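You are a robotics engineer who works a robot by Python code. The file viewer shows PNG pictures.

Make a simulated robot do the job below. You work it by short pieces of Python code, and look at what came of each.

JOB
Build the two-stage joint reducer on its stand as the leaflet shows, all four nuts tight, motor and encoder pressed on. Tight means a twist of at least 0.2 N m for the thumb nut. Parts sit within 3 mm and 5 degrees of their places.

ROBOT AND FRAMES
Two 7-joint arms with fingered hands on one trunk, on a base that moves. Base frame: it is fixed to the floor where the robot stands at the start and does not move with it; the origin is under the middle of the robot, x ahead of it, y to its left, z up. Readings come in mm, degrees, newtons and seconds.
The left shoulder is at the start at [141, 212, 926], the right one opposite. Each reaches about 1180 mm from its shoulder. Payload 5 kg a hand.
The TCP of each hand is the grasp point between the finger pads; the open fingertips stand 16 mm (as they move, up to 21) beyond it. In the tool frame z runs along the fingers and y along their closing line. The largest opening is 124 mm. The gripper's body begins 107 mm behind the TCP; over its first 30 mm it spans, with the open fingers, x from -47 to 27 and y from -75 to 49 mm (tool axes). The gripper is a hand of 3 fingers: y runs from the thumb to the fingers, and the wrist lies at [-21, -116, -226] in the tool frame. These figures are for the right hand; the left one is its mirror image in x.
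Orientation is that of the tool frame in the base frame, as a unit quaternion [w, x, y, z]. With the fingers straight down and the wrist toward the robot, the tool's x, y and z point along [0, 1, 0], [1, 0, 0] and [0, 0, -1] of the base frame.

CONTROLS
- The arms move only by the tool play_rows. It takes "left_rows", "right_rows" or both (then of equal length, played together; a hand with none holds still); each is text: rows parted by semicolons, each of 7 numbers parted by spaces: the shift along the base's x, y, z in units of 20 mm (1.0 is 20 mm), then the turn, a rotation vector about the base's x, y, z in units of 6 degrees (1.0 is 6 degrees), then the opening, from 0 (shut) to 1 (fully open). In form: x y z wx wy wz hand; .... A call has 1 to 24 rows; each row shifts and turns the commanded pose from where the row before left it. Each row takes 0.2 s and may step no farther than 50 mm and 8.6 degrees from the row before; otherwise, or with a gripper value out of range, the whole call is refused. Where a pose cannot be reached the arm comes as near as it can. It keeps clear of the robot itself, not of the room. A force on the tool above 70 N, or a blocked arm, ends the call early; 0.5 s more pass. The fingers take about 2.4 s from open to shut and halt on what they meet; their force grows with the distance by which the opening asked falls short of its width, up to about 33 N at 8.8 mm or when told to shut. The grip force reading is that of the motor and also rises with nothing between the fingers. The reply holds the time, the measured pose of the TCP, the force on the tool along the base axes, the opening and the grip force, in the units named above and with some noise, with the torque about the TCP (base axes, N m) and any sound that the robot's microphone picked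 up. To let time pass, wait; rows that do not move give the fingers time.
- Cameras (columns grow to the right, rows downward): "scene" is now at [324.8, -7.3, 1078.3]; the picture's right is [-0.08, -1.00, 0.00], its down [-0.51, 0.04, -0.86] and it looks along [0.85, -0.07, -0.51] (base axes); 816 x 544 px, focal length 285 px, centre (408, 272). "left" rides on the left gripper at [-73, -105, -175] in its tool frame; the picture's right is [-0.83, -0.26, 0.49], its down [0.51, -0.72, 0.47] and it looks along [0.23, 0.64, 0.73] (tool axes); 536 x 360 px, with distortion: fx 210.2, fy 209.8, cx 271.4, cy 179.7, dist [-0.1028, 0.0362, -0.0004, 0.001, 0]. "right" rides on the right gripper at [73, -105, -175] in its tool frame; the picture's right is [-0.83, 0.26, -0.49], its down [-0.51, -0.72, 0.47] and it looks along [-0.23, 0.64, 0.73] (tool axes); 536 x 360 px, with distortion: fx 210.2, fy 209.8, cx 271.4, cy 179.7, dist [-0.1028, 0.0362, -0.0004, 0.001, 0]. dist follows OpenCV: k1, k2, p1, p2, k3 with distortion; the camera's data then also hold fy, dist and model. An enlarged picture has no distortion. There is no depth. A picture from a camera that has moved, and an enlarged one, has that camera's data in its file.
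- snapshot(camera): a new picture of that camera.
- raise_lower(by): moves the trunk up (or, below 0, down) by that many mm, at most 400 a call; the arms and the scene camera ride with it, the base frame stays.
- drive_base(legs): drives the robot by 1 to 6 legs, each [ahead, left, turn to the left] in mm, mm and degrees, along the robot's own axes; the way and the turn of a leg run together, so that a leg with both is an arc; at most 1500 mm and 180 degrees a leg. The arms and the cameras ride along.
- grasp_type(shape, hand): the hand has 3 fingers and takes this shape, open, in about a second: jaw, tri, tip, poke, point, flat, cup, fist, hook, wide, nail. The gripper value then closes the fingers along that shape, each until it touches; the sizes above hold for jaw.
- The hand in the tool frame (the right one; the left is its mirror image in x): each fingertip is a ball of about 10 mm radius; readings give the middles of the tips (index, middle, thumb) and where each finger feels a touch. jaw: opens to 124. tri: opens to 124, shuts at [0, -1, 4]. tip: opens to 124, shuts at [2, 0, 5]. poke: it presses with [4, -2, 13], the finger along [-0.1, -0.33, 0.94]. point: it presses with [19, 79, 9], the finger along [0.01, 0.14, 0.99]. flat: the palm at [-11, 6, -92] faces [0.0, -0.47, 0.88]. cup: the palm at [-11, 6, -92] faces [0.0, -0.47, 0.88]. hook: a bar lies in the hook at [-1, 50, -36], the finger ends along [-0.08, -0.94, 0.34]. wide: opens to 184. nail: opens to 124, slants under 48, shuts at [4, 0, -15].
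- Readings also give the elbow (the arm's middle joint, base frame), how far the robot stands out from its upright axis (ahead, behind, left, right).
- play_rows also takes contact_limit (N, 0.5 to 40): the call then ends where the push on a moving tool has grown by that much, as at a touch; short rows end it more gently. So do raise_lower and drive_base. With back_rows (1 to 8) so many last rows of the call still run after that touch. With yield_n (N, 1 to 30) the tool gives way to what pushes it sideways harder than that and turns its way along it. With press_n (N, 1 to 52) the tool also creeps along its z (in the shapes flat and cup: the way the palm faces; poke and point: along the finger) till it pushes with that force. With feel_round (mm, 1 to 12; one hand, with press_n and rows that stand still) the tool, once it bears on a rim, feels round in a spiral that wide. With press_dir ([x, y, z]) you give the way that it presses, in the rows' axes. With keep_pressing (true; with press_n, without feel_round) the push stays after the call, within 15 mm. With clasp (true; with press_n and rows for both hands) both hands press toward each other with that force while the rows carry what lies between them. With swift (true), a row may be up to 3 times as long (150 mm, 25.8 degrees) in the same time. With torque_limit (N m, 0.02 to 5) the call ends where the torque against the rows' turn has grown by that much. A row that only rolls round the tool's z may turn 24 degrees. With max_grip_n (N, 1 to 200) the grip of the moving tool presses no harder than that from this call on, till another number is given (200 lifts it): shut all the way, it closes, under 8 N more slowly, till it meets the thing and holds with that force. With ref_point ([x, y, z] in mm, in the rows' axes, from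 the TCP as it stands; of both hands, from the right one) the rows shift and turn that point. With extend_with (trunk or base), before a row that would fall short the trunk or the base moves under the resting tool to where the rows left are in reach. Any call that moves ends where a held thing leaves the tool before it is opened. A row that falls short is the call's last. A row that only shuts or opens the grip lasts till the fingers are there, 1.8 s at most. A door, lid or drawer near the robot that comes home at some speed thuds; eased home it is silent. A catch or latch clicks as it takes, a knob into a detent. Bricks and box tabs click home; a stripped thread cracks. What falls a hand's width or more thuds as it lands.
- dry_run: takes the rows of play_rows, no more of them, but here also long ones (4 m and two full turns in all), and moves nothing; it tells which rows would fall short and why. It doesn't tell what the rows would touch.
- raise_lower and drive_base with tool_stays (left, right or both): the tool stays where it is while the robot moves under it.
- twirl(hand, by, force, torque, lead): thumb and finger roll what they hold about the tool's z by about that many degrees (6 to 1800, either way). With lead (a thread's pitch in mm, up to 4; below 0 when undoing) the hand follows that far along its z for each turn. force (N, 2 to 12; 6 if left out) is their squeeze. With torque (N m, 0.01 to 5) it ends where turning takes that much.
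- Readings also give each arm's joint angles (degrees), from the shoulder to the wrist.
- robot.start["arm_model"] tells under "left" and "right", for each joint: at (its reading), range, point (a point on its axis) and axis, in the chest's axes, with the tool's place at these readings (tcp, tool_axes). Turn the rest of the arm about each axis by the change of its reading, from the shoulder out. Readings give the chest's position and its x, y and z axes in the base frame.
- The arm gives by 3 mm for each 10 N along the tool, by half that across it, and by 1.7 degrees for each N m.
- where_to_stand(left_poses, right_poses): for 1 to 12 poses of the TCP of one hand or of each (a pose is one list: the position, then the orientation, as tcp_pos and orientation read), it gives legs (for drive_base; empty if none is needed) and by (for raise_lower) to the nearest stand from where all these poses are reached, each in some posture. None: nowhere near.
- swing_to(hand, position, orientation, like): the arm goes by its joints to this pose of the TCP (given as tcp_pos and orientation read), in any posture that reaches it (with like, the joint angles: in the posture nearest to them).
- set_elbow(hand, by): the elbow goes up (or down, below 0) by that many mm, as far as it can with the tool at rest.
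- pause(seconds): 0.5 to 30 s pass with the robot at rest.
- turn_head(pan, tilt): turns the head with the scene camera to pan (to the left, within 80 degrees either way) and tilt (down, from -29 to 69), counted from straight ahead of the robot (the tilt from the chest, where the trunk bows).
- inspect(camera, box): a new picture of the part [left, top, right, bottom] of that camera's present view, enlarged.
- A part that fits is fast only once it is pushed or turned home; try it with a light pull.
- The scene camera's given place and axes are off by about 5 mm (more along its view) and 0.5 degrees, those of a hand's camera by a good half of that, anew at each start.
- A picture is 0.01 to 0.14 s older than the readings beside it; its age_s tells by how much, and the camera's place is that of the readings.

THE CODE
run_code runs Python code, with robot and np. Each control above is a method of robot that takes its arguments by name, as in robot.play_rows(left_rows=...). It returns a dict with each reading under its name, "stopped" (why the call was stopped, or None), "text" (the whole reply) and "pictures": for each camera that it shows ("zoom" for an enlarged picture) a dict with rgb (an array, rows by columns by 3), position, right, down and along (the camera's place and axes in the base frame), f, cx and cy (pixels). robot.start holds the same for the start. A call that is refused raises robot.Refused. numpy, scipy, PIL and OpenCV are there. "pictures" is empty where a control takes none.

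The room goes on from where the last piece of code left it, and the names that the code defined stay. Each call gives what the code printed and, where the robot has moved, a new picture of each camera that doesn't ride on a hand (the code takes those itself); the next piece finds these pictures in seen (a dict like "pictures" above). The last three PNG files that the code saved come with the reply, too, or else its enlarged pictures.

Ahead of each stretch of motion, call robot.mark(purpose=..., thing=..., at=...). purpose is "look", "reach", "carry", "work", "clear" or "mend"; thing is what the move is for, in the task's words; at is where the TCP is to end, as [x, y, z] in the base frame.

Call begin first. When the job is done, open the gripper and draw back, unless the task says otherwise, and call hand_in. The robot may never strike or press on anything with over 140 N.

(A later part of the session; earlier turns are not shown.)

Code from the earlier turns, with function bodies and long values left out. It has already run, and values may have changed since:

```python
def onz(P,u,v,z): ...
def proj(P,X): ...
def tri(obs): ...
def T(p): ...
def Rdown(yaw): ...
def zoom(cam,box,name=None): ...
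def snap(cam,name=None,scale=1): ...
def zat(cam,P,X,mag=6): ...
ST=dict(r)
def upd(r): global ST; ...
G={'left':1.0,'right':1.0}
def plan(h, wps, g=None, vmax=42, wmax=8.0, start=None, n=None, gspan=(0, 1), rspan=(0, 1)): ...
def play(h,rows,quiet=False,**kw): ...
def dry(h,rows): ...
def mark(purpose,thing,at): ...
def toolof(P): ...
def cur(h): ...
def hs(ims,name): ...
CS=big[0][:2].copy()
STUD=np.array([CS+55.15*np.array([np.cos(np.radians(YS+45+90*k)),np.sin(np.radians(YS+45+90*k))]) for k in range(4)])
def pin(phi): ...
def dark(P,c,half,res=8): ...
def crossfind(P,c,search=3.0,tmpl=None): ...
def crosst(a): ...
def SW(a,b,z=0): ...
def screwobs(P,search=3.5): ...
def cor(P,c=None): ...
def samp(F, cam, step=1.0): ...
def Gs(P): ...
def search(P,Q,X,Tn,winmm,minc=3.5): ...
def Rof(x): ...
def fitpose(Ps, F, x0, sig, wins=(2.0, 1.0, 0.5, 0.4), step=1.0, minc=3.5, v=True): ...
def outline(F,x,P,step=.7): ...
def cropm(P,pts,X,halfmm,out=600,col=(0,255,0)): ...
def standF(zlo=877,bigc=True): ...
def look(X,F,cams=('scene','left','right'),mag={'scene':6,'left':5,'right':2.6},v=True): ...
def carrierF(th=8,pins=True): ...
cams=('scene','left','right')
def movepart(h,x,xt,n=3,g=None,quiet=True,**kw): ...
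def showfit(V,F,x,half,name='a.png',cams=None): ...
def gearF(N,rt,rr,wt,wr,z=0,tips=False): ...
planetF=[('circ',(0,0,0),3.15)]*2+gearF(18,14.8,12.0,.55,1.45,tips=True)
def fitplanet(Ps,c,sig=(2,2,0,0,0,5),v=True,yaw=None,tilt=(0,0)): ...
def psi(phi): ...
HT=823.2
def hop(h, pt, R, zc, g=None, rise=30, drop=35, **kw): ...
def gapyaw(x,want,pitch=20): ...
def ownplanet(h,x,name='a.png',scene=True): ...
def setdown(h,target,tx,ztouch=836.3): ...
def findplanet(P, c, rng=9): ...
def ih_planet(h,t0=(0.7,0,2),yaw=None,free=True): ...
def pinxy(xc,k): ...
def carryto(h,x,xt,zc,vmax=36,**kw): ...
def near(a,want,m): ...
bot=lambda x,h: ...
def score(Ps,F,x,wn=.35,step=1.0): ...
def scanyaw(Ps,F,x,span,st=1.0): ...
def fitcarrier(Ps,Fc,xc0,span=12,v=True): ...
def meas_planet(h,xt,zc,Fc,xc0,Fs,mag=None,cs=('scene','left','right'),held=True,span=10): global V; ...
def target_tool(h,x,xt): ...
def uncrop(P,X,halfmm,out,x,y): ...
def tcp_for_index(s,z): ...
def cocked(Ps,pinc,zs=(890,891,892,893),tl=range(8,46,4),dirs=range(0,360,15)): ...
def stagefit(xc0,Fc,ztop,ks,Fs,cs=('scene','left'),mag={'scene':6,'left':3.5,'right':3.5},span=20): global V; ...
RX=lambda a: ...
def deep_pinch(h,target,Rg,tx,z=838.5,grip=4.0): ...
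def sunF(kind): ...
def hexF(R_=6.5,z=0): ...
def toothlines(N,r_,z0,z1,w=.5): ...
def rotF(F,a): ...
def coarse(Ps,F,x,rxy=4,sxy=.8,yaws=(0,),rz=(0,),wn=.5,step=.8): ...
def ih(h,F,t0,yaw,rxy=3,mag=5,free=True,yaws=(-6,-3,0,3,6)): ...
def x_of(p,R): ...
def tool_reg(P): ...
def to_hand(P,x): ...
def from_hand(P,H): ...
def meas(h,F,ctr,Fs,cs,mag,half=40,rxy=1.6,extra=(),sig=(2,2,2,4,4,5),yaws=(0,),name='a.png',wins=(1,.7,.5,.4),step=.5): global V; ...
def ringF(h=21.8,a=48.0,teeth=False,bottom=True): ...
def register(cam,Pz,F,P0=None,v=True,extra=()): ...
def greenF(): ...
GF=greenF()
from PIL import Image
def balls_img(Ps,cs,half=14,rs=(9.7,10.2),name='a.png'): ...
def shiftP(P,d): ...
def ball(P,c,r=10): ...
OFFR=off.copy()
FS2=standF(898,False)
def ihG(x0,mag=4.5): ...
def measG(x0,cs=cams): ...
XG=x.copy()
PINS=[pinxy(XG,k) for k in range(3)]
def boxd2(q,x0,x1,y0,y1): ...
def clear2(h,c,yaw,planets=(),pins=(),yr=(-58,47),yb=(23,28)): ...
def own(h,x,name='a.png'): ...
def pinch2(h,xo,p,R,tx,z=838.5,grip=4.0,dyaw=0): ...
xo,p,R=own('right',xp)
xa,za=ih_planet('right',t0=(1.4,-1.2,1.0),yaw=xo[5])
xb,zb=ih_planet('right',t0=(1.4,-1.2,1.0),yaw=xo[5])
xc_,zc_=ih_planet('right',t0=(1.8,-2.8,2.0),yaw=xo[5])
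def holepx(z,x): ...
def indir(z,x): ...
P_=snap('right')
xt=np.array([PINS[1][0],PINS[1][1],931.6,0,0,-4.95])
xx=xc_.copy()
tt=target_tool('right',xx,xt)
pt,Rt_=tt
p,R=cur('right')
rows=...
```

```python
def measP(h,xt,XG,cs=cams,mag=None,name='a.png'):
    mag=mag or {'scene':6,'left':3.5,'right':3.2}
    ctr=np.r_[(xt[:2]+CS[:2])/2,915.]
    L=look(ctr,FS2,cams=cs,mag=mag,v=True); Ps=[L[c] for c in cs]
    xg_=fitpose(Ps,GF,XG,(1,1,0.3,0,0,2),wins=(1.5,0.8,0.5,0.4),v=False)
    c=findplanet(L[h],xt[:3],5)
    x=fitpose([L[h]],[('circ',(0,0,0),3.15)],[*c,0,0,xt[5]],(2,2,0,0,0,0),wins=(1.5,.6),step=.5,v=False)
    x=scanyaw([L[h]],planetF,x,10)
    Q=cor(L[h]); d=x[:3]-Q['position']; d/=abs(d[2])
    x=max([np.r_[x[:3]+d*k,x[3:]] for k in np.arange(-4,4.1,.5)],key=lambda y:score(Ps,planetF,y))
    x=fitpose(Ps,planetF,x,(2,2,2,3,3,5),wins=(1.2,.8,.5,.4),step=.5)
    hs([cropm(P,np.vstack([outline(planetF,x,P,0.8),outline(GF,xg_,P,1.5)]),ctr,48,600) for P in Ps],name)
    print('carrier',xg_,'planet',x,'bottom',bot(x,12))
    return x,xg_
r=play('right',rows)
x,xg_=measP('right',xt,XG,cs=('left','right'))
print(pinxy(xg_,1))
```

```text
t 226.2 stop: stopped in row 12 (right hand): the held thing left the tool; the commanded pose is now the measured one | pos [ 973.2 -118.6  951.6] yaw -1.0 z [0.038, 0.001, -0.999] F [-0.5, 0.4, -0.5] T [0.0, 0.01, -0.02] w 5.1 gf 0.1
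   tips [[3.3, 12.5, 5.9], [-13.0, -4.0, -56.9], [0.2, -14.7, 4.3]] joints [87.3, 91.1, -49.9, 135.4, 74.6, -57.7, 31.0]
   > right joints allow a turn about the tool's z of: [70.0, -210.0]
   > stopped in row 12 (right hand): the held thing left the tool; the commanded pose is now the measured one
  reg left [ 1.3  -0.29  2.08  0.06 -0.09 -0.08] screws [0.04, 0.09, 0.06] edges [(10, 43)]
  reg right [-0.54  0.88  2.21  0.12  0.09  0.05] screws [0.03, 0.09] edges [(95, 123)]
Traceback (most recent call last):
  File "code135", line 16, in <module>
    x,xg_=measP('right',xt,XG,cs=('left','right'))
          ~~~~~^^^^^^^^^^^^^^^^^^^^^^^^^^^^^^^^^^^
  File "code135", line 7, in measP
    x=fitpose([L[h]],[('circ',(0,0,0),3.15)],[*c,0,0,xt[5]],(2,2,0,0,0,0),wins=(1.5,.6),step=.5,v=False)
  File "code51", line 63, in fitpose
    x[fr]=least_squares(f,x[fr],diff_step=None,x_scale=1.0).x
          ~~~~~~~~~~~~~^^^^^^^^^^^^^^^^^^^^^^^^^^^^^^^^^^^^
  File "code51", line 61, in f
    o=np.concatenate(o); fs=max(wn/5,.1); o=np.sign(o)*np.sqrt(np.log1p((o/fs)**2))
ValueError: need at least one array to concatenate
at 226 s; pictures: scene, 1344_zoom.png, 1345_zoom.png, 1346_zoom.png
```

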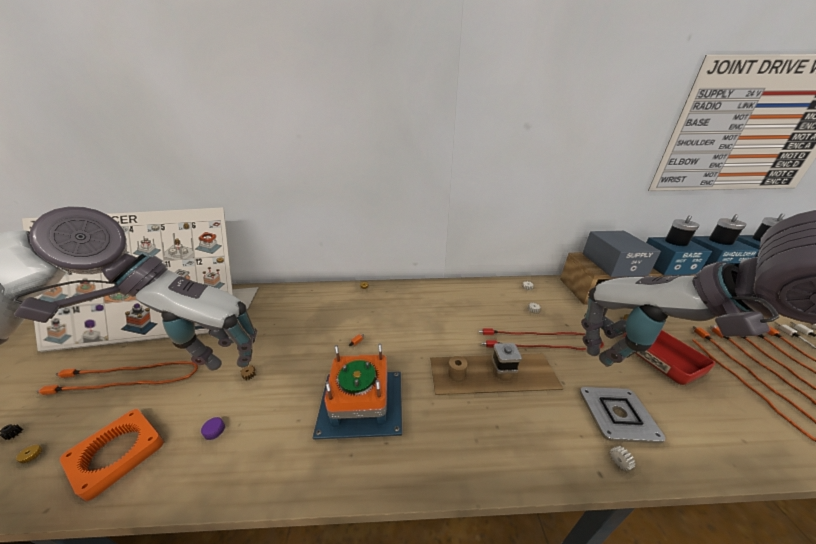

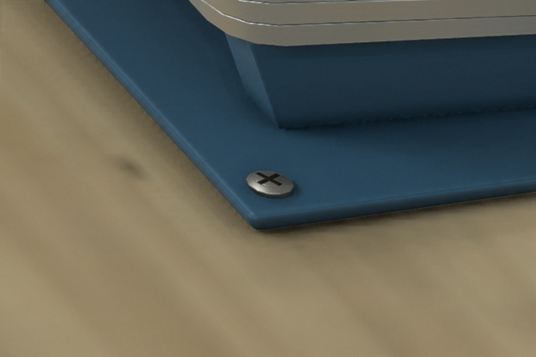

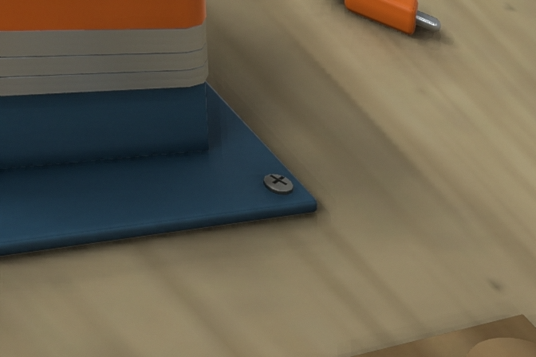

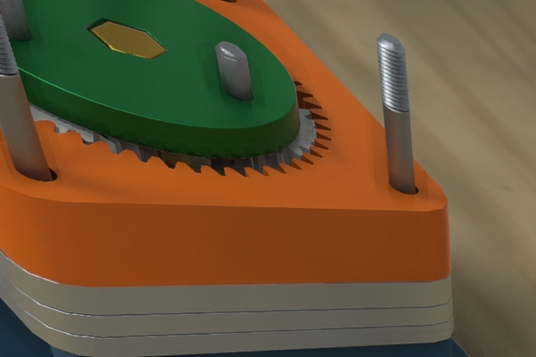

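```python
P0=snap('scene')
Image.fromarray(P0['rgb']).save('a.png')
z=zoom('scene',[560,380,700,500])
Image.fromarray(z['rgb']).save('b.png')
print(onz(cor(P0),622,458,836))
print(ST['text'][-900:])
```

```text
[877.15 -81.55 836.  ]
.6]
left_elbow: [1042.1, 917.2, 1085.9]
right_tcp_pos: [973.2, -118.6, 951.6]
right_orientation: [0.013, 0.713, 0.701, 0.014]
right_ft_force: [-0.5, 0.4, -0.5]
right_ft_torque: [0.0, 0.01, -0.02]
right_grip_width: 5.1
right_finger_force: 0.1
right_shape: tip
right_fingertips: [[3.3, 12.5, 5.9], [-13.0, -4.0, -56.9], [0.2, -14.7, 4.3]]
right_joint angles: [87.3, 91.1, -49.9, 135.4, 74.6, -57.7, 31.0]
right_elbow: [435.7, -289.4, 1152.2]
right joints allow a turn about the tool's z of: [70.0, -210.0]
trunk travel left (down, up): [-335.0, 229.0]
robot x, y, heading: [562.7, 395.2, -19.8]
stands out: [696.0, 289.0, 736.0, 773.0]
chest position: [625.6, 374.9, 1154.9]
chest axes: [[0.7872, -0.2842, -0.5473], [0.3401, 0.9404, 0.0008], [0.5145, -0.1868, 0.8369]]
head pan, tilt: [-4.5, 31.0]
stopped in row 12 (right hand): the held thing left the tool; the commanded pose is now the measured one
at 226 s; pictures: a.png, b.png
```

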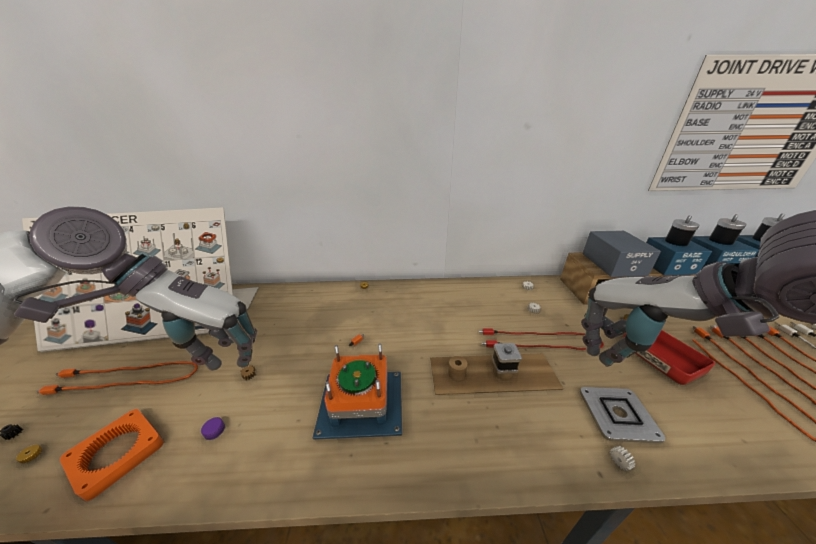

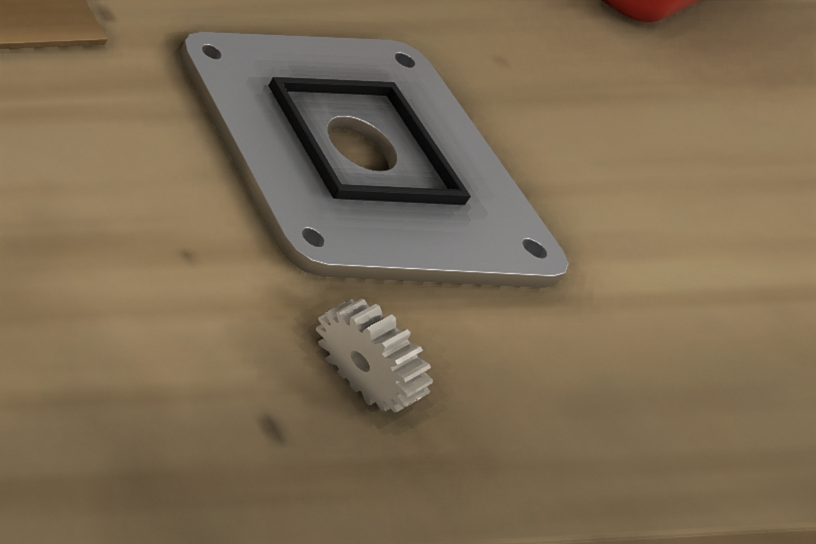

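```python
def sph(c,r,n=150):
    i=np.arange(n)+.5; ph=np.arccos(1-2*i/n); th=np.pi*(1+5**.5)*i
    return np.array(c)+r*np.c_[np.cos(th)*np.sin(ph),np.sin(th)*np.sin(ph),np.cos(ph)]
def caps(a,b,r): return np.vstack([sph(np.array(a)+(np.array(b)-np.array(a))*t,r) for t in np.linspace(0,1,9)])
def drum(c,r,hw):
    th=np.radians(np.arange(0,360,10)); return np.vstack([np.c_[np.full(36,c[0]+s),c[1]+r*np.cos(th),c[2]+r*np.sin(th)] for s in np.linspace(-hw,hw,9)])
def fingers_nail(half=11.6,op=0):
    a=half+op
    return np.vstack([caps((1,a+9.3,11),(1,a+31,23.5),9.3),drum((1,a+31,23.5),9.7,11.5),caps((1,a+31,23.5),(1,a+46,48),9.5),
      caps((-1,-a-10.3,10.3),(-1,-a-41,11.6),10.3),drum((-1,-a-41,11.6),11.3,12.5),caps((-1,-a-41,11.6),(-1,-a-48,40),10.8)])
def cyl_d(Pw,c,r,top):
    dr=np.hypot(Pw[:,0]-c[0],Pw[:,1]-c[1])-r; dz=Pw[:,2]-top
    return np.min(np.where((dr>0)&(dz>0),np.hypot(dr,dz),np.maximum(dr,dz)))
def clear3(h,c,yaw,planets=(),pins=(),dz=2,F=None,stop=30.6):
    F=np.vstack([fingers_nail(),fingers_nail(op=3.5)]) if F is None else F
    R=Rdown(yaw)[:2,:2]; m=np.array([1 if h=='right' else -1,1])
    Pw=np.c_[(F[:,:2]*m)@R.T+c,F[:,2]+dz]
    return (round(min(cyl_d(Pw,s,3,stop) for s in STUD)),round(min([99]+[cyl_d(Pw,o,11.6,12) for o in planets]+[cyl_d(Pw,o,3,10.7) for o in pins])))
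for k in range(3):
    js=[j for j in range(3) if j!=k]; oth=[PINS[j] for j in js]
    print('pin',k,'cols: studs,both planets | only',js[0],'| only',js[1],'| none')
    for y in range(-50,111,5):
        a=clear3('right',PINS[k],y,planets=oth)
        if a[0]>=0: print('  ',y,a,clear3('right',PINS[k],y,planets=oth[:1],pins=oth[1:])[1],clear3('right',PINS[k],y,planets=oth[1:],pins=oth[:1])[1],clear3('right',PINS[k],y,pins=oth)[1])
P0=snap('scene'); z=zat('scene',P0,np.array([877,-81,837.]),6)
Image.fromarray(cropm(z,[],np.array([877,-81,837.]),30,800)).save('a.png')
P1=snap('right'); Image.fromarray(P1['rgb']).resize((1072,720)).save('b.png')
```

```text
pin 0 cols: studs,both planets | only 1 | only 2 | none
   -25 (1, 2) 2 11 11
   -20 (1, 0) 0 8 8
   30 (0, -7) -7 -1 -1
   35 (3, -5) -5 1 1
   40 (5, -3) -3 0 4
   45 (8, -2) -1 -2 6
   50 (12, -4) 1 -4 3
   55 (15, -6) 0 -6 0
   60 (17, -8) -2 -8 -2
   65 (17, -9) -2 -9 -2
   70 (12, -9) -2 -9 -2
   75 (7, -9) -3 -9 -3
   80 (1, -9) -3 -9 -3
   110 (3, 1) 10 1 10
pin 1 cols: studs,both planets | only 0 | only 2 | none
   -50 (8, -5) 0 -5 0
   -45 (9, -5) -1 -5 -1
   -40 (12, -4) 0 -4 0
   -35 (14, -4) 0 -4 0
   -30 (17, -3) 2 -3 2
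   -25 (21, -2) 4 -2 5
   -20 (22, -1) 2 -1 7
   -15 (20, -1) -1 1 8
   -10 (17, -2) -2 3 5
   -5 (15, -3) -3 3 3
   0 (13, -4) -4 1 1
   5 (10, -4) -4 0 0
   10 (8, -5) -5 0 0
   15 (5, -5) -5 -1 -1
   20 (2, -4) -4 0 0
   65 (2, 10) 10 15 18
   110 (2, -4) 3 -4 3
pin 2 cols: studs,both planets | only 0 | only 1 | none
   -40 (0, -9) -3 -9 -3
   -35 (3, -8) -3 -8 -3
   -30 (6, -7) -1 -7 -1
   -25 (8, -5) 1 -5 1
   -20 (3, -3) 4 -3 4
   15 (0, 12) 12 13 21
   20 (5, 10) 10 15 19
   25 (5, 8) 8 17 17
   30 (2, 6) 6 15 15
   35 (1, 4) 4 13 13
   40 (0, 2) 2 10 10
   45 (0, -1) -1 8 8
   50 (1, -2) -2 5 5
   55 (2, -3) -3 3 3
   60 (5, -4) -4 1 1
   65 (10, -4) -4 0 0
   70 (11, -5) -5 0 0
   75 (9, -5) -5 -1 -1
   80 (6, -4) -4 0 0
   85 (4, -4) -4 0 0
   90 (1, -3) -3 2 2
at 226 s; pictures: a.png, b.png
```

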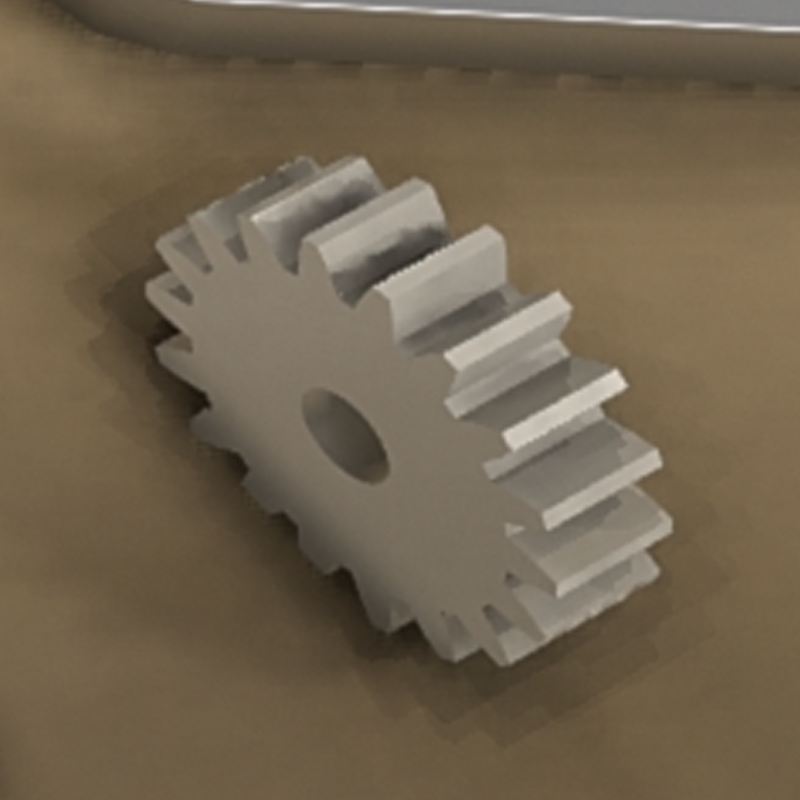

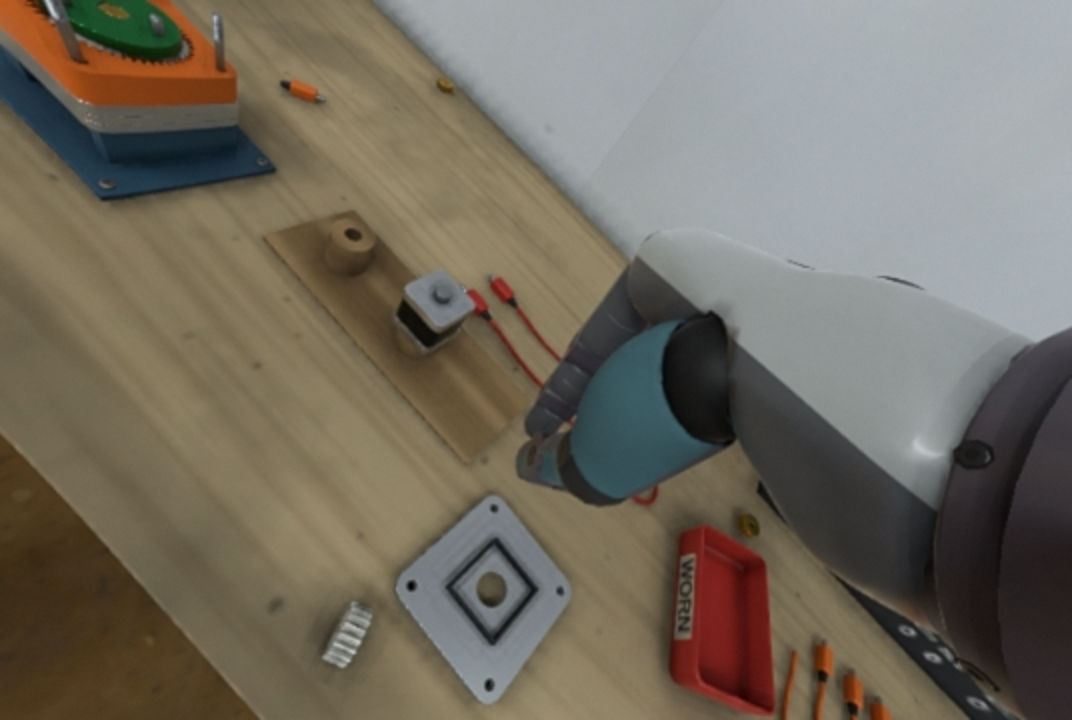

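```python
X=np.array([877,-81,837.])
Q,u,v=uncrop(z,X,30,800,345,435)
fc=onz(Q,u,v,837.5); print('face centre',fc)
a=onz(*uncrop(z,X,30,800,505,440),851.5); b=onz(*uncrop(z,X,30,800,622,378),851.5); print(a,b,b-a,np.linalg.norm(b-a))
ax=(b-a)/np.linalg.norm(b-a); print('axis heading',np.degrees(np.arctan2(ax[1],ax[0])))
zr=zat('right',P1,X,4)
cc=fc+ax*6
pts=np.vstack([cc+s*6*ax+14.8*(np.cos(t)*np.cross(ax,[0,0,1])+np.sin(t)*np.array([0,0,1])) for s in (1,-1) for t in np.radians(np.arange(0,360,10))])
hs([cropm(z,pts,X,45,700),cropm(zr,pts,X,45,700)],'a.png')
print(cc,T(cc))
```

```text
face centre [877.06 -74.47 837.5 ]
[869.91 -73.24 851.5 ] [869.03 -85.16 851.5 ] [ -0.88 -11.92   0.  ] 11.955683730906946
axis heading -94.20548041977108
[876.62 -80.45 837.5 ] [849.89 229.4  837.5 ]
at 226 s; pictures: a.png
```

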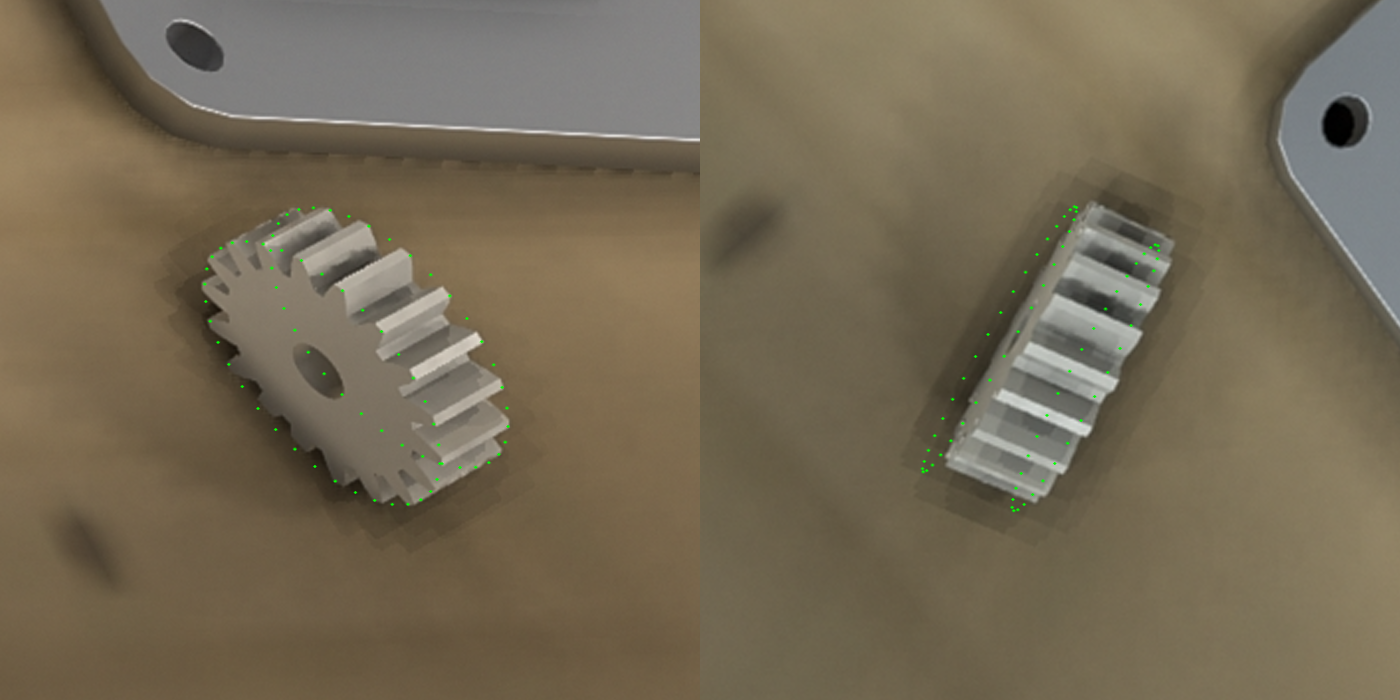

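```python
Q,u,v=uncrop(z,X,30,800,345,435)
for zz in (837.5,836,835,834):
    fc=onz(Q,u,v,zz); cc=fc+ax*6
    pts=np.vstack([cc+s*6*ax+14.8*(np.cos(t)*np.cross(ax,[0,0,1])+np.sin(t)*np.array([0,0,1])) for s in (1,-1) for t in np.radians(np.arange(0,360,10))])
    print(zz,cc)
    if zz==835: hs([cropm(z,pts,X,45,700),cropm(zr,pts,X,45,700)],'a.png'); CE=cc.copy()
Rg=Rdown(50)@RX(-4)
thumb_t=np.array([2,-32,-15.])+OFFR
tb=np.r_[CE[:2]+ax[:2]*(6+10.3+6),842.5]
tg=tb-Rg@thumb_t; print(tg)
mark('mend','planet gear',list(tg))
r=robot.grasp_type(shape='nail',hand='right'); upd(r); G['right']=1.0
rows=plan('right',[(tg+np.array([12,-10,60.]),None),(tg+np.array([0,0,24.]),Rg)],g=42/124,n=12,rspan=(0,0.8),gspan=(0,0.8))
print(len(rows),dry('right',rows))
```

```text
837.5 [876.62 -80.45 837.5 ]
836 [876.85 -81.67 836.  ]
835 [877.01 -82.48 835.  ]
834 [877.16 -83.29 834.  ]
[900.52 -79.88 826.62]
12 True
at 227 s; pictures: scene, a.png
```

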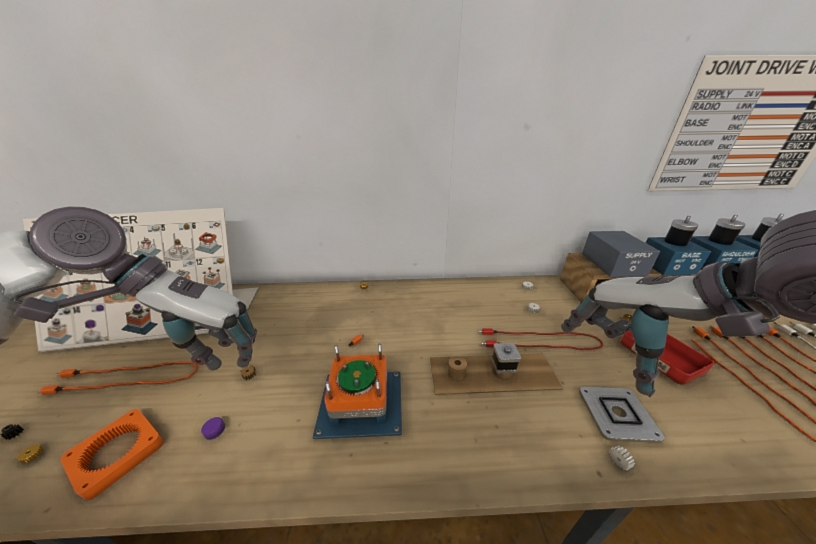

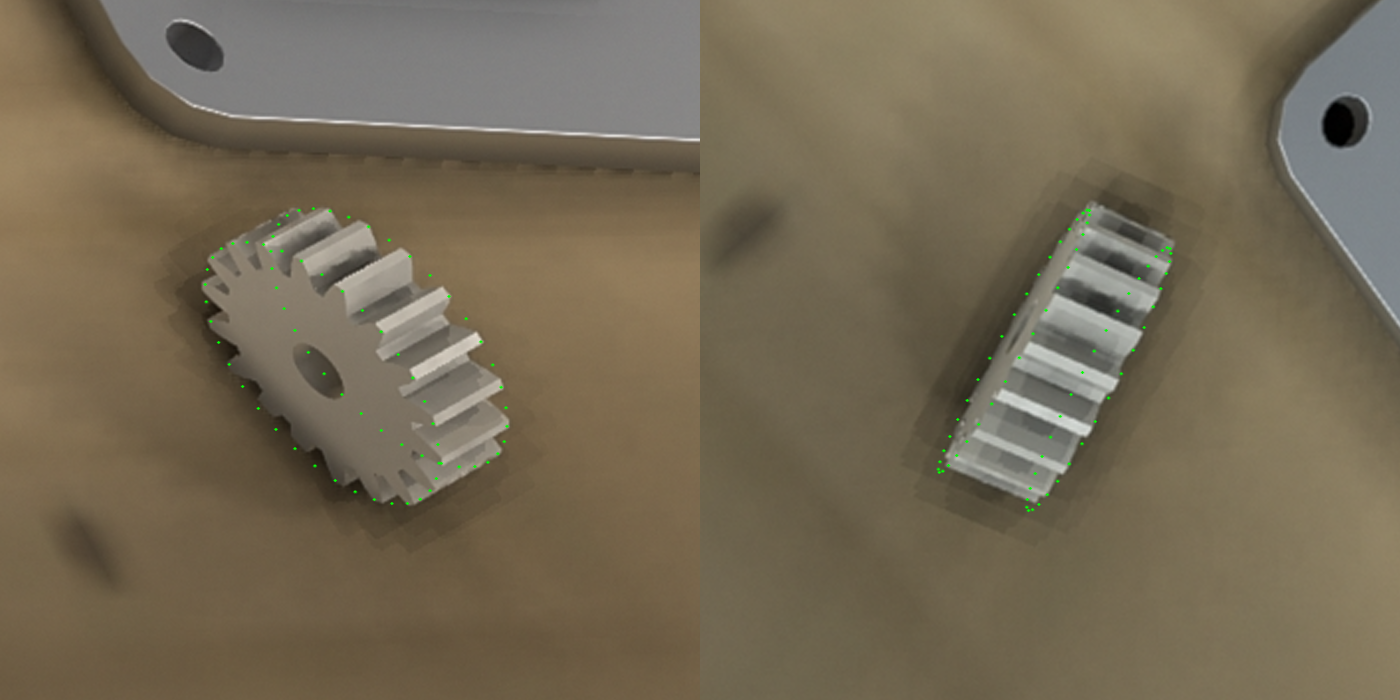

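```python
r=play('right',rows)
P1=snap('right'); P0=snap('scene'); tp,Rt=toolof(P1)
ft=np.array(ST['right_fingertips']); ci=tp+Rt@(ft[0]+OFFR); ct=tp+Rt@(ft[2]+OFFR); print(ci,ct)
X=np.array([885,-80,845.])
z=zat('scene',P0,X,4); zr=zat('right',P1,X,3)
pts=np.vstack([CE+s*6*ax+14.8*(np.cos(t)*np.cross(ax,[0,0,1])+np.sin(t)*np.array([0,0,1])) for s in (1,-1) for t in np.radians(np.arange(0,360,10))])
hs([cropm(P,np.vstack([pts,ball(P,ci,9.3)[::2],ball(P,ct,10.3)[::2]]),X,70,700) for P in (z,zr)],'a.png')
```

```text
t 230.3 stop: None | pos [899.8 -81.8 849.8] yaw 49.6 z [0.039, 0.054, -0.998] F [-0.7, -0.4, -0.2] T [-0.02, 0.0, -0.01] w 42.9 gf 0.0
   tips [[2.9, 31.8, -13.6], [-13.1, -3.6, -56.7], [3.0, -32.7, -15.7]] joints [79.9, 96.0, -60.2, 130.1, 115.1, -45.7, -49.2]
   > right joints allow a turn about the tool's z of: [50.0, -170.0]
[914.21 -54.73 867.53] [ 872.52 -103.95  865.31]
at 230 s; pictures: scene, a.png
```

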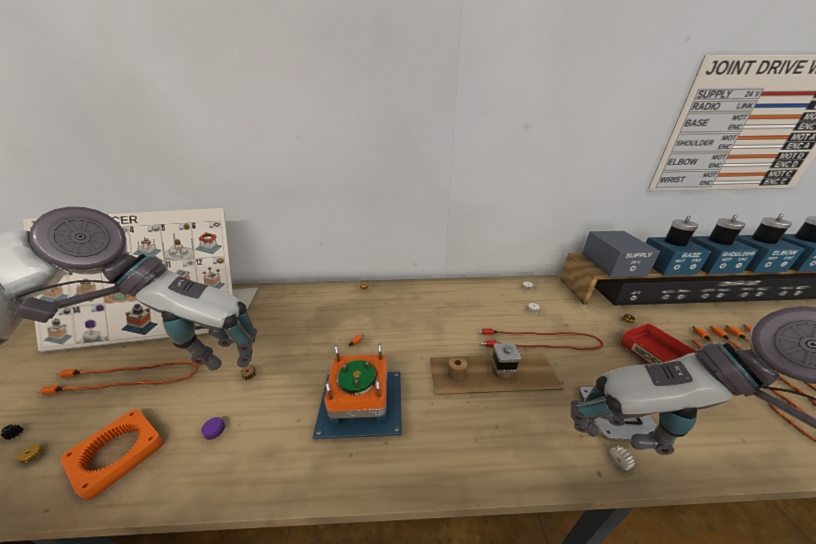

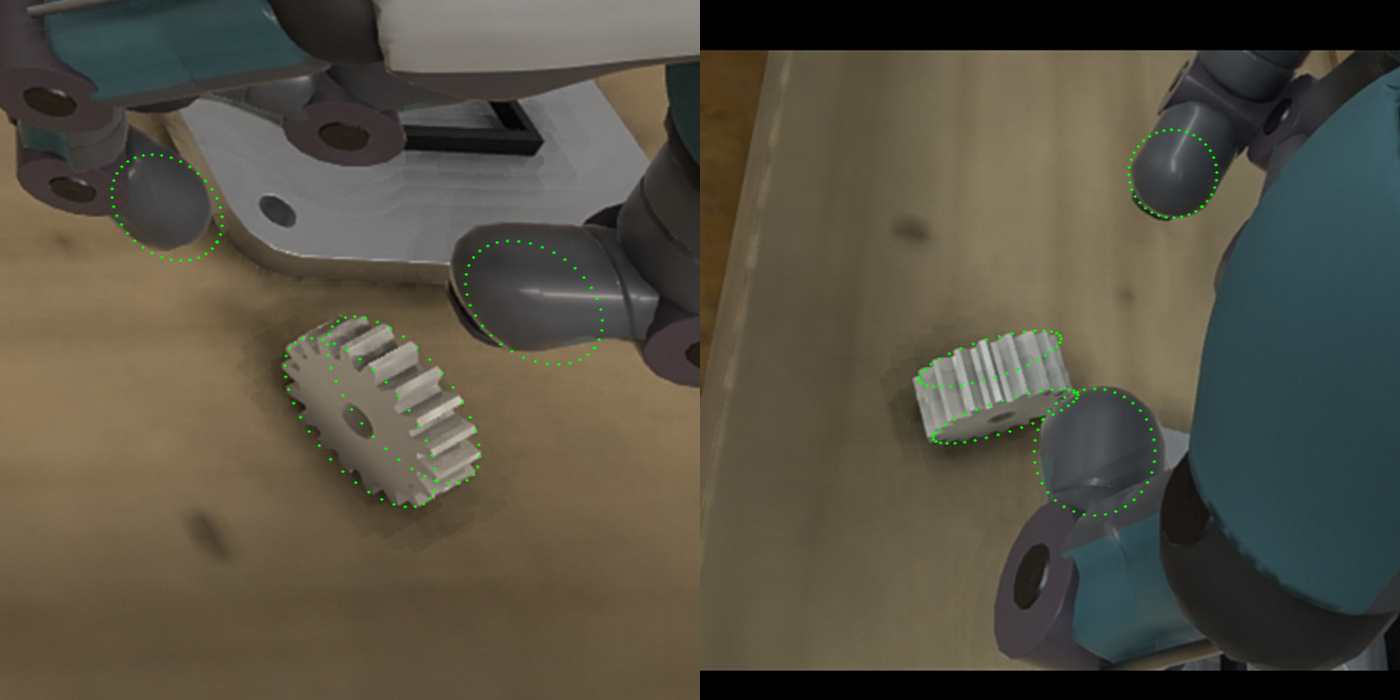

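```python
g=G['right']
d1=np.array([1.8,-1,-23.]); d2=-ax*19
rows=[[*(d1*f/20),0,0,0,g] for f in (0.25,0.4,0.25,0.1)]+[[*(d2*f/20),0,0,0,g] for f in (0.2,0.2,0.15,0.15,0.15,0.15)]
r=play('right',rows)
P1=snap('right'); P0=snap('scene')
X=np.array([880,-68,835.])
z=zat('scene',P0,X,4); zr=zat('right',P1,X,3)
hs([cropm(P,[],X,70,700) for P in (z,zr)],'a.png')
```

```text
t 232.5 stop: None | pos [902.5 -63.2 827.4] yaw 49.6 z [0.039, 0.054, -0.998] F [-1.1, -0.5, 0.0] T [-0.02, 0.01, 0.0] w 42.4 gf 0.0
   tips [[2.9, 31.8, -13.6], [-13.1, -3.6, -56.7], [1.4, -32.3, -15.9]] joints [79.8, 94.3, -61.7, 131.6, 110.8, -43.7, -45.8]
   > right joints allow a turn about the tool's z of: [40.0, -170.0]
at 233 s; pictures: scene, a.png
```

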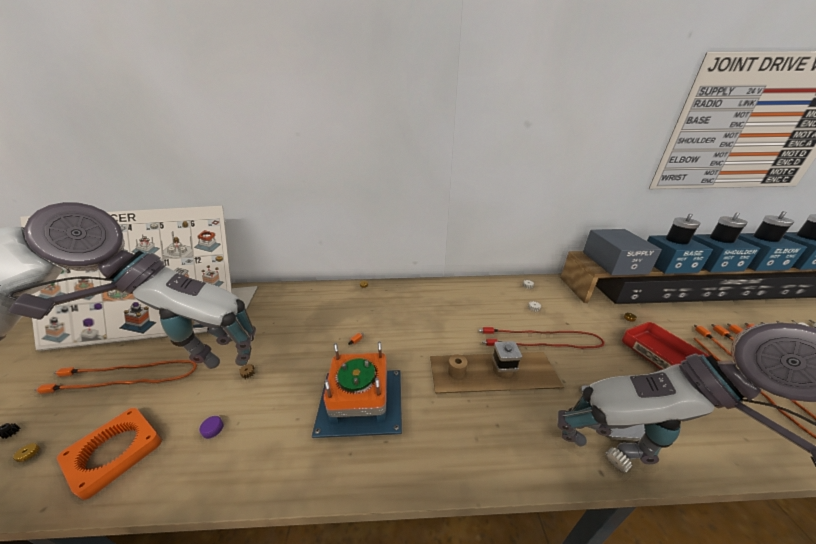

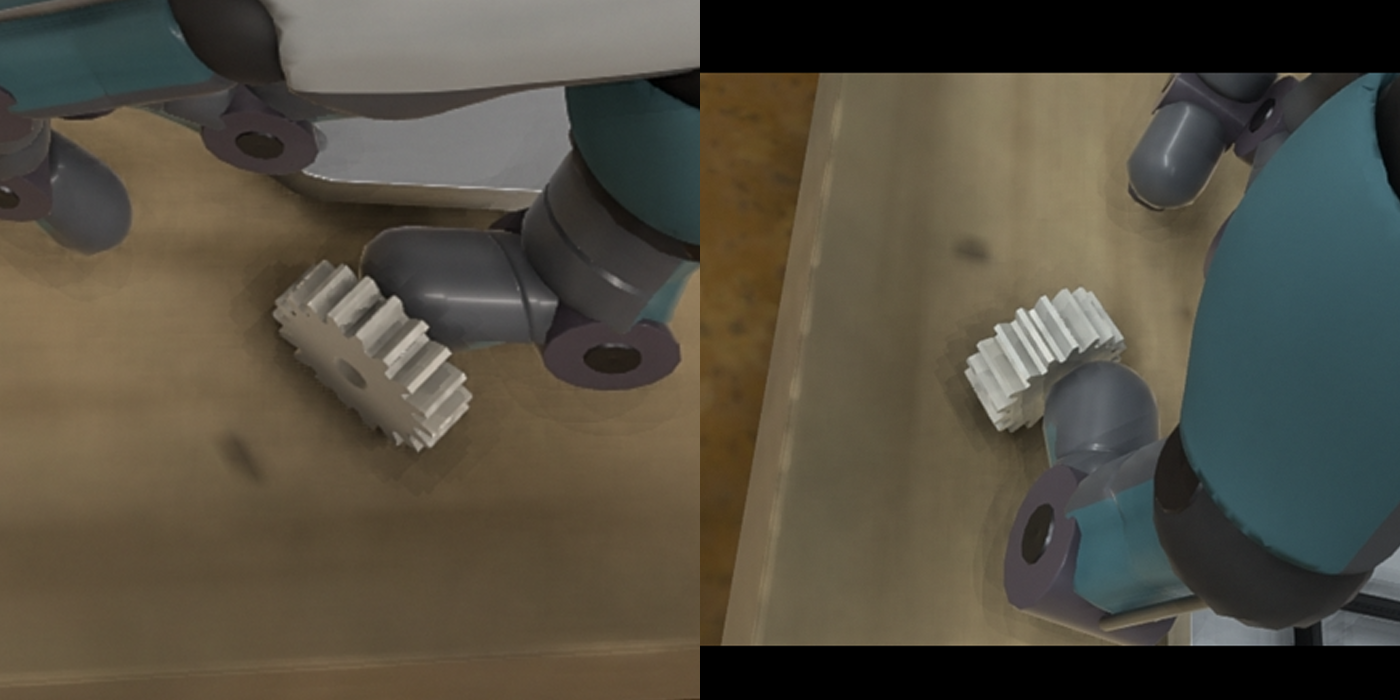

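```python
from scipy.spatial.transform import Rotation as Rot
def disc_pts(c,n,r=14.8,h=6):
    a=np.cross(n,[0,0,1.]); a/=np.linalg.norm(a); b=np.cross(a,n)
    return np.vstack([c+s*h*n+r*(np.cos(t)*a+np.sin(t)*b) for s in (1,-1) for t in np.radians(np.arange(0,360,10))])
tp,Rt=toolof(P1); ft=np.array(ST['right_fingertips']); ct=tp+Rt@(ft[2]+OFFR); print(ct)
cen=tri([uncrop(z,X,70,700,372,355),uncrop(zr,X,70,700,345,360)]); print(cen)
cen=cen[0]
ims=[]
for hd,tl in ((100,15),(108,20)):
    n=np.array([np.cos(np.radians(hd))*np.cos(np.radians(tl)),np.sin(np.radians(hd))*np.cos(np.radians(tl)),-np.sin(np.radians(tl))])
    ims.append(np.hstack([cropm(P,disc_pts(cen,n),cen,30,500) for P in (z,zr)]))
Image.fromarray(np.vstack(ims)).save('a.png')
```

```text
[878.86 -85.99 844.27]
(array([877.32, -70.  , 836.26]), [0.06, 0.06])
at 233 s; pictures: a.png
```

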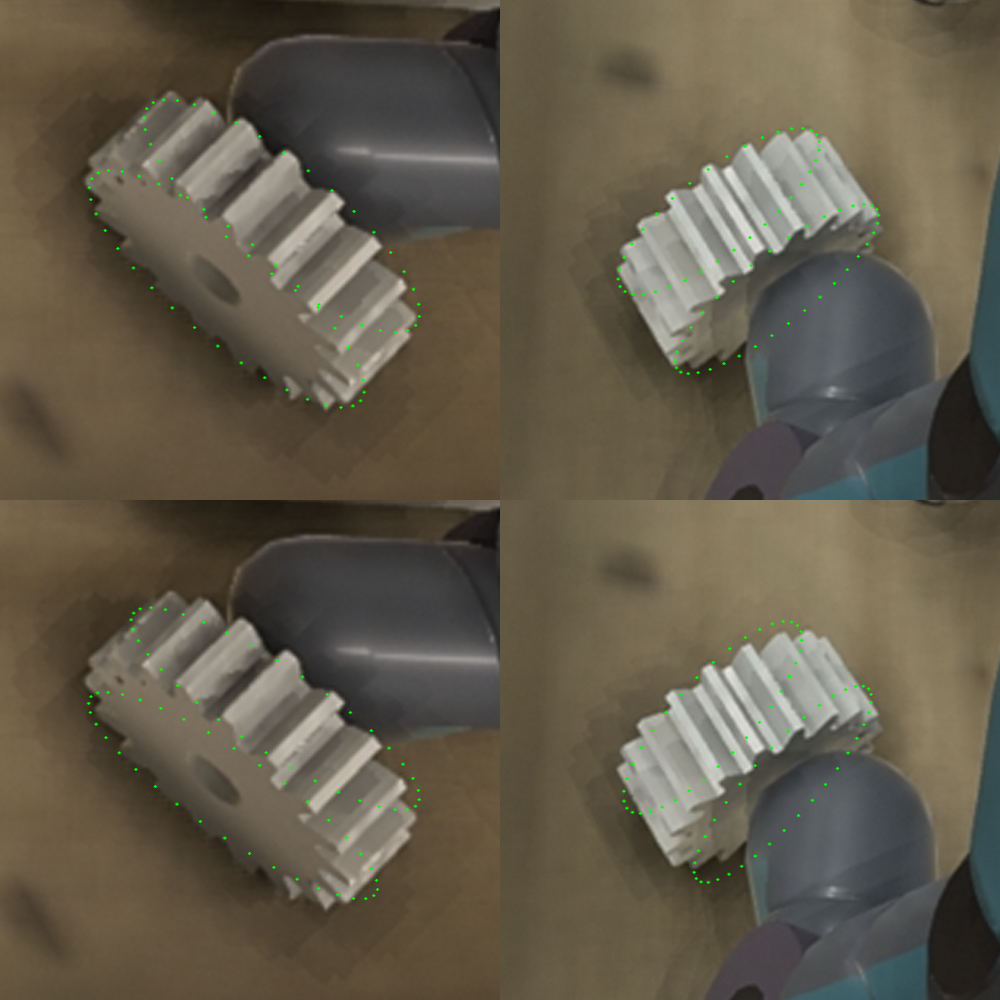

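```python
d2=np.array([-1.2,11,7.5])
rows=[[*(d2*f/20),0,0,0,g] for f in (0.25,0.25,0.25,0.25)]
r=play('right',rows)
P1=snap('right'); P0=snap('scene')
X=np.array([878,-60,835.])
z=zat('scene',P0,X,4); zr=zat('right',P1,X,3)
hs([cropm(P,[],X,70,700) for P in (z,zr)],'a.png')
```

```text
t 233.7 stop: None | pos [899.5 -51.9 836.5] yaw 49.6 z [0.04, 0.051, -0.998] F [-0.3, -0.8, 0.2] T [0.01, -0.01, 0.0] w 42.4 gf 0.1
   tips [[2.9, 31.8, -13.6], [-13.1, -3.6, -56.7], [1.4, -32.3, -15.9]] joints [80.0, 94.5, -61.0, 133.2, 109.8, -43.8, -43.5]
   > right joints allow a turn about the tool's z of: [30.0, -170.0]
at 234 s; pictures: scene, a.png
```

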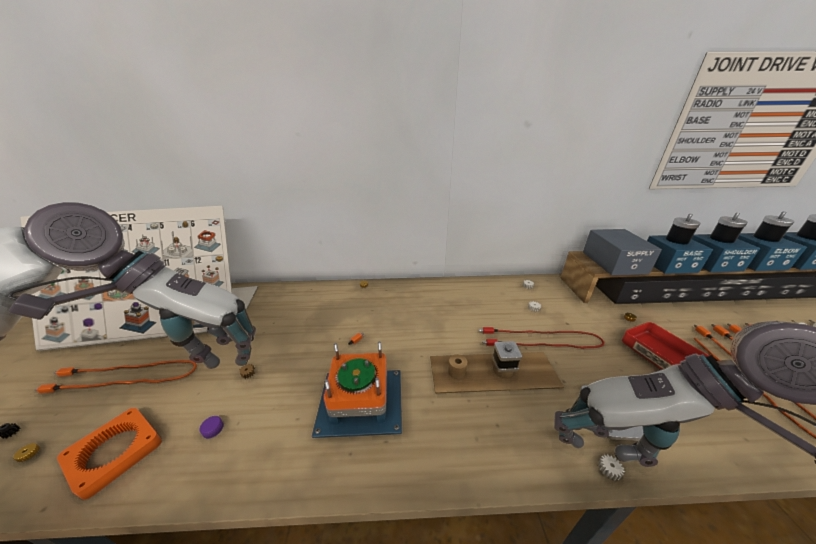

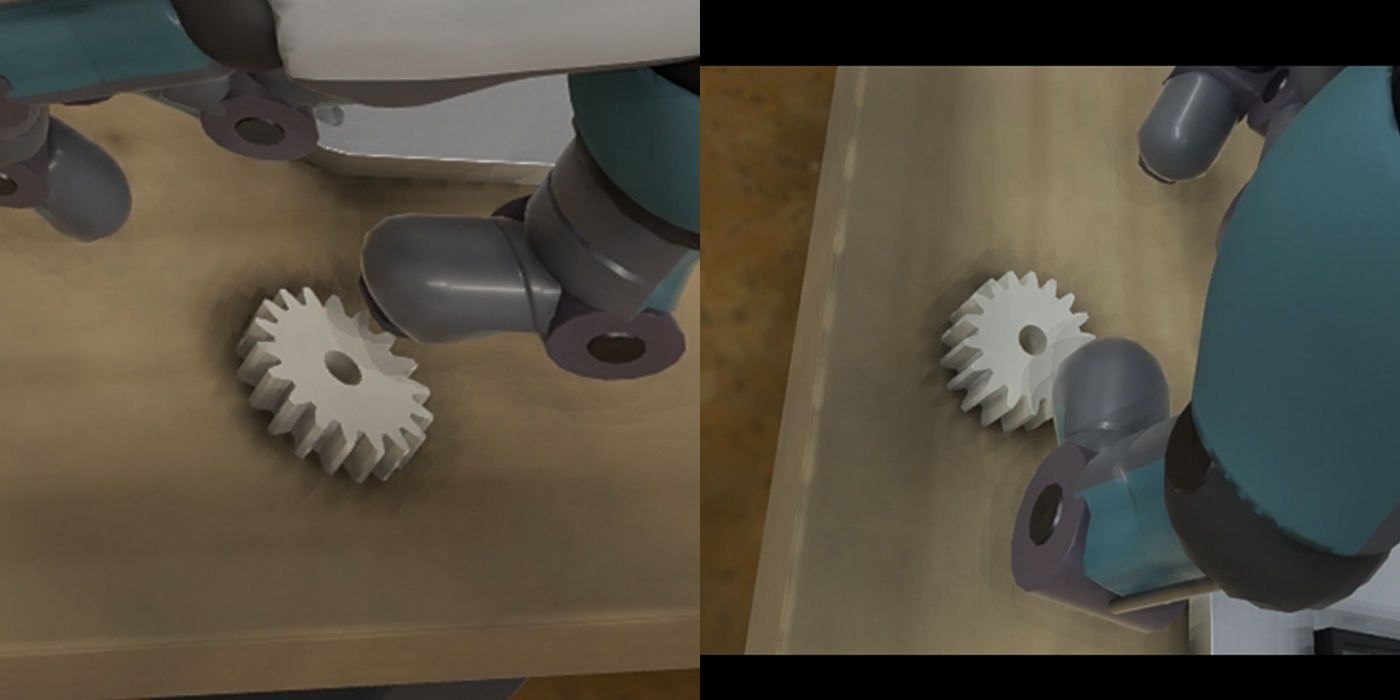

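```python
c=findplanet(zr,np.array([875,-57,835.1]),10)
xp=fitplanet([zr],np.r_[c[:2],835.1]); print(xp,T(xp[:3]))
xs=fitplanet([z],np.r_[c[:2],835.1]); print(xs)
PSI=psi(XG[5])
yw=near(45-(PSI-xp[5]),50,20); print('pick yaw',yw)
tp,Rt=toolof(P1)
Rg=Rdown(yw)@RX(-4)
# centre of the pinch in the camera-derived tool frame (nail shape, gap 23)
NC=np.array([3.75,-2.5,-15.1])+np.array([0.6,-1.2,-3.3])
tg=np.r_[xp[:2],HT+10.6]-Rg@NC; print(tg)
rows=plan('right',[(tg+np.array([0,0,15.]),Rg)],g=38/124,n=4,start=(tp,Rt))
print(rows, dry('right',np.vstack([rows,[[0,0,-0.75,0,0,0,0.3]]])))
```

```text
fit [874.84 -57.16 835.1    0.     0.     9.14] [('right', 235, 247)]
[874.84 -57.16 835.1    0.     0.     9.14] [840.12 250.62 835.1 ]
  fit [876.57 -55.47 835.1    0.     0.     9.14] [('scene', 269, 291)]
[876.57 -55.47 835.1    0.     0.     9.14]
pick yaw 59.08736938385833
[881.13 -55.13 815.7 ]
[[-0.16 -0.04 -0.03  0.   -0.01  0.26  0.33]
 [-0.33 -0.09 -0.07  0.   -0.01  0.51  0.32]
 [-0.33 -0.09 -0.07  0.   -0.01  0.51  0.31]
 [-0.16 -0.04 -0.03  0.   -0.01  0.26  0.31]] True
at 234 s; pictures: scene
```

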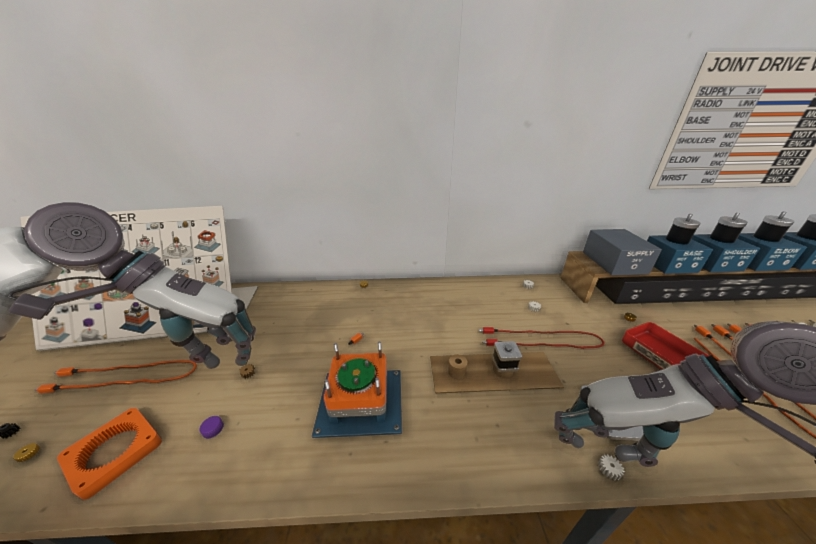

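```python
rows=plan('right',[(tg+np.array([0,0,16.]),Rg)],g=33/124,n=4,start=(tp,Rt))
r=play('right',rows)
xo,p,R=own('right',xp)
P1=snap('right'); P0=snap('scene'); tp,Rt=toolof(P1)
ft=np.array(ST['right_fingertips']); ci=tp+Rt@(ft[0]+OFFR); ct=tp+Rt@(ft[2]+OFFR); print(ci,ct)
X=np.r_[xo[:2],842.]
z=zat('scene',P0,X,4); zr=zat('right',P1,X,4)
xr=fitplanet([zr],xo[:3],yaw=xo[5]); xs=fitplanet([z],np.r_[xs[:2],835.1],yaw=xo[5])
z2=shiftP(z,xr[:3]-xs[:3])
hs([cropm(P,np.vstack([ball(P,ci,9.3)[::2],ball(P,ct,10.3)[::2]]),X,55,700) for P in (z2,zr)],'a.png')
print(Rt.T@(xr[:3]-(ci+ct)/2))
```

```text
t 235.0 stop: None | pos [880.5 -57.7 833.1] yaw 58.8 z [0.039, 0.058, -0.998] F [0.3, 0.0, -0.6] T [-0.01, -0.01, 0.0] w 35.4 gf 3.7
   tips [[4.3, 25.9, -15.3], [-12.8, -4.4, -58.5], [1.9, -27.2, -16.8]] joints [79.8, 95.3, -61.4, 131.8, 117.0, -48.2, -57.2]
   > right joints allow a turn about the tool's z of: [40.0, -160.0]
planet [875.   -58.06 835.1    0.     0.     9.03] in tool [ 3.26 -4.36 -1.54] yaw rel 10.24374356299272
[886.94 -33.71 854.07] [861.48 -80.34 851.9 ]
  fit [874.98 -58.02 835.1    0.     0.     8.99] [('right', 226, 238)]
  fit [876.61 -55.43 835.1    0.     0.     9.15] [('scene', 246, 274)]
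[-1.1  -1.69 17.81]
at 235 s; pictures: scene, a.png
```

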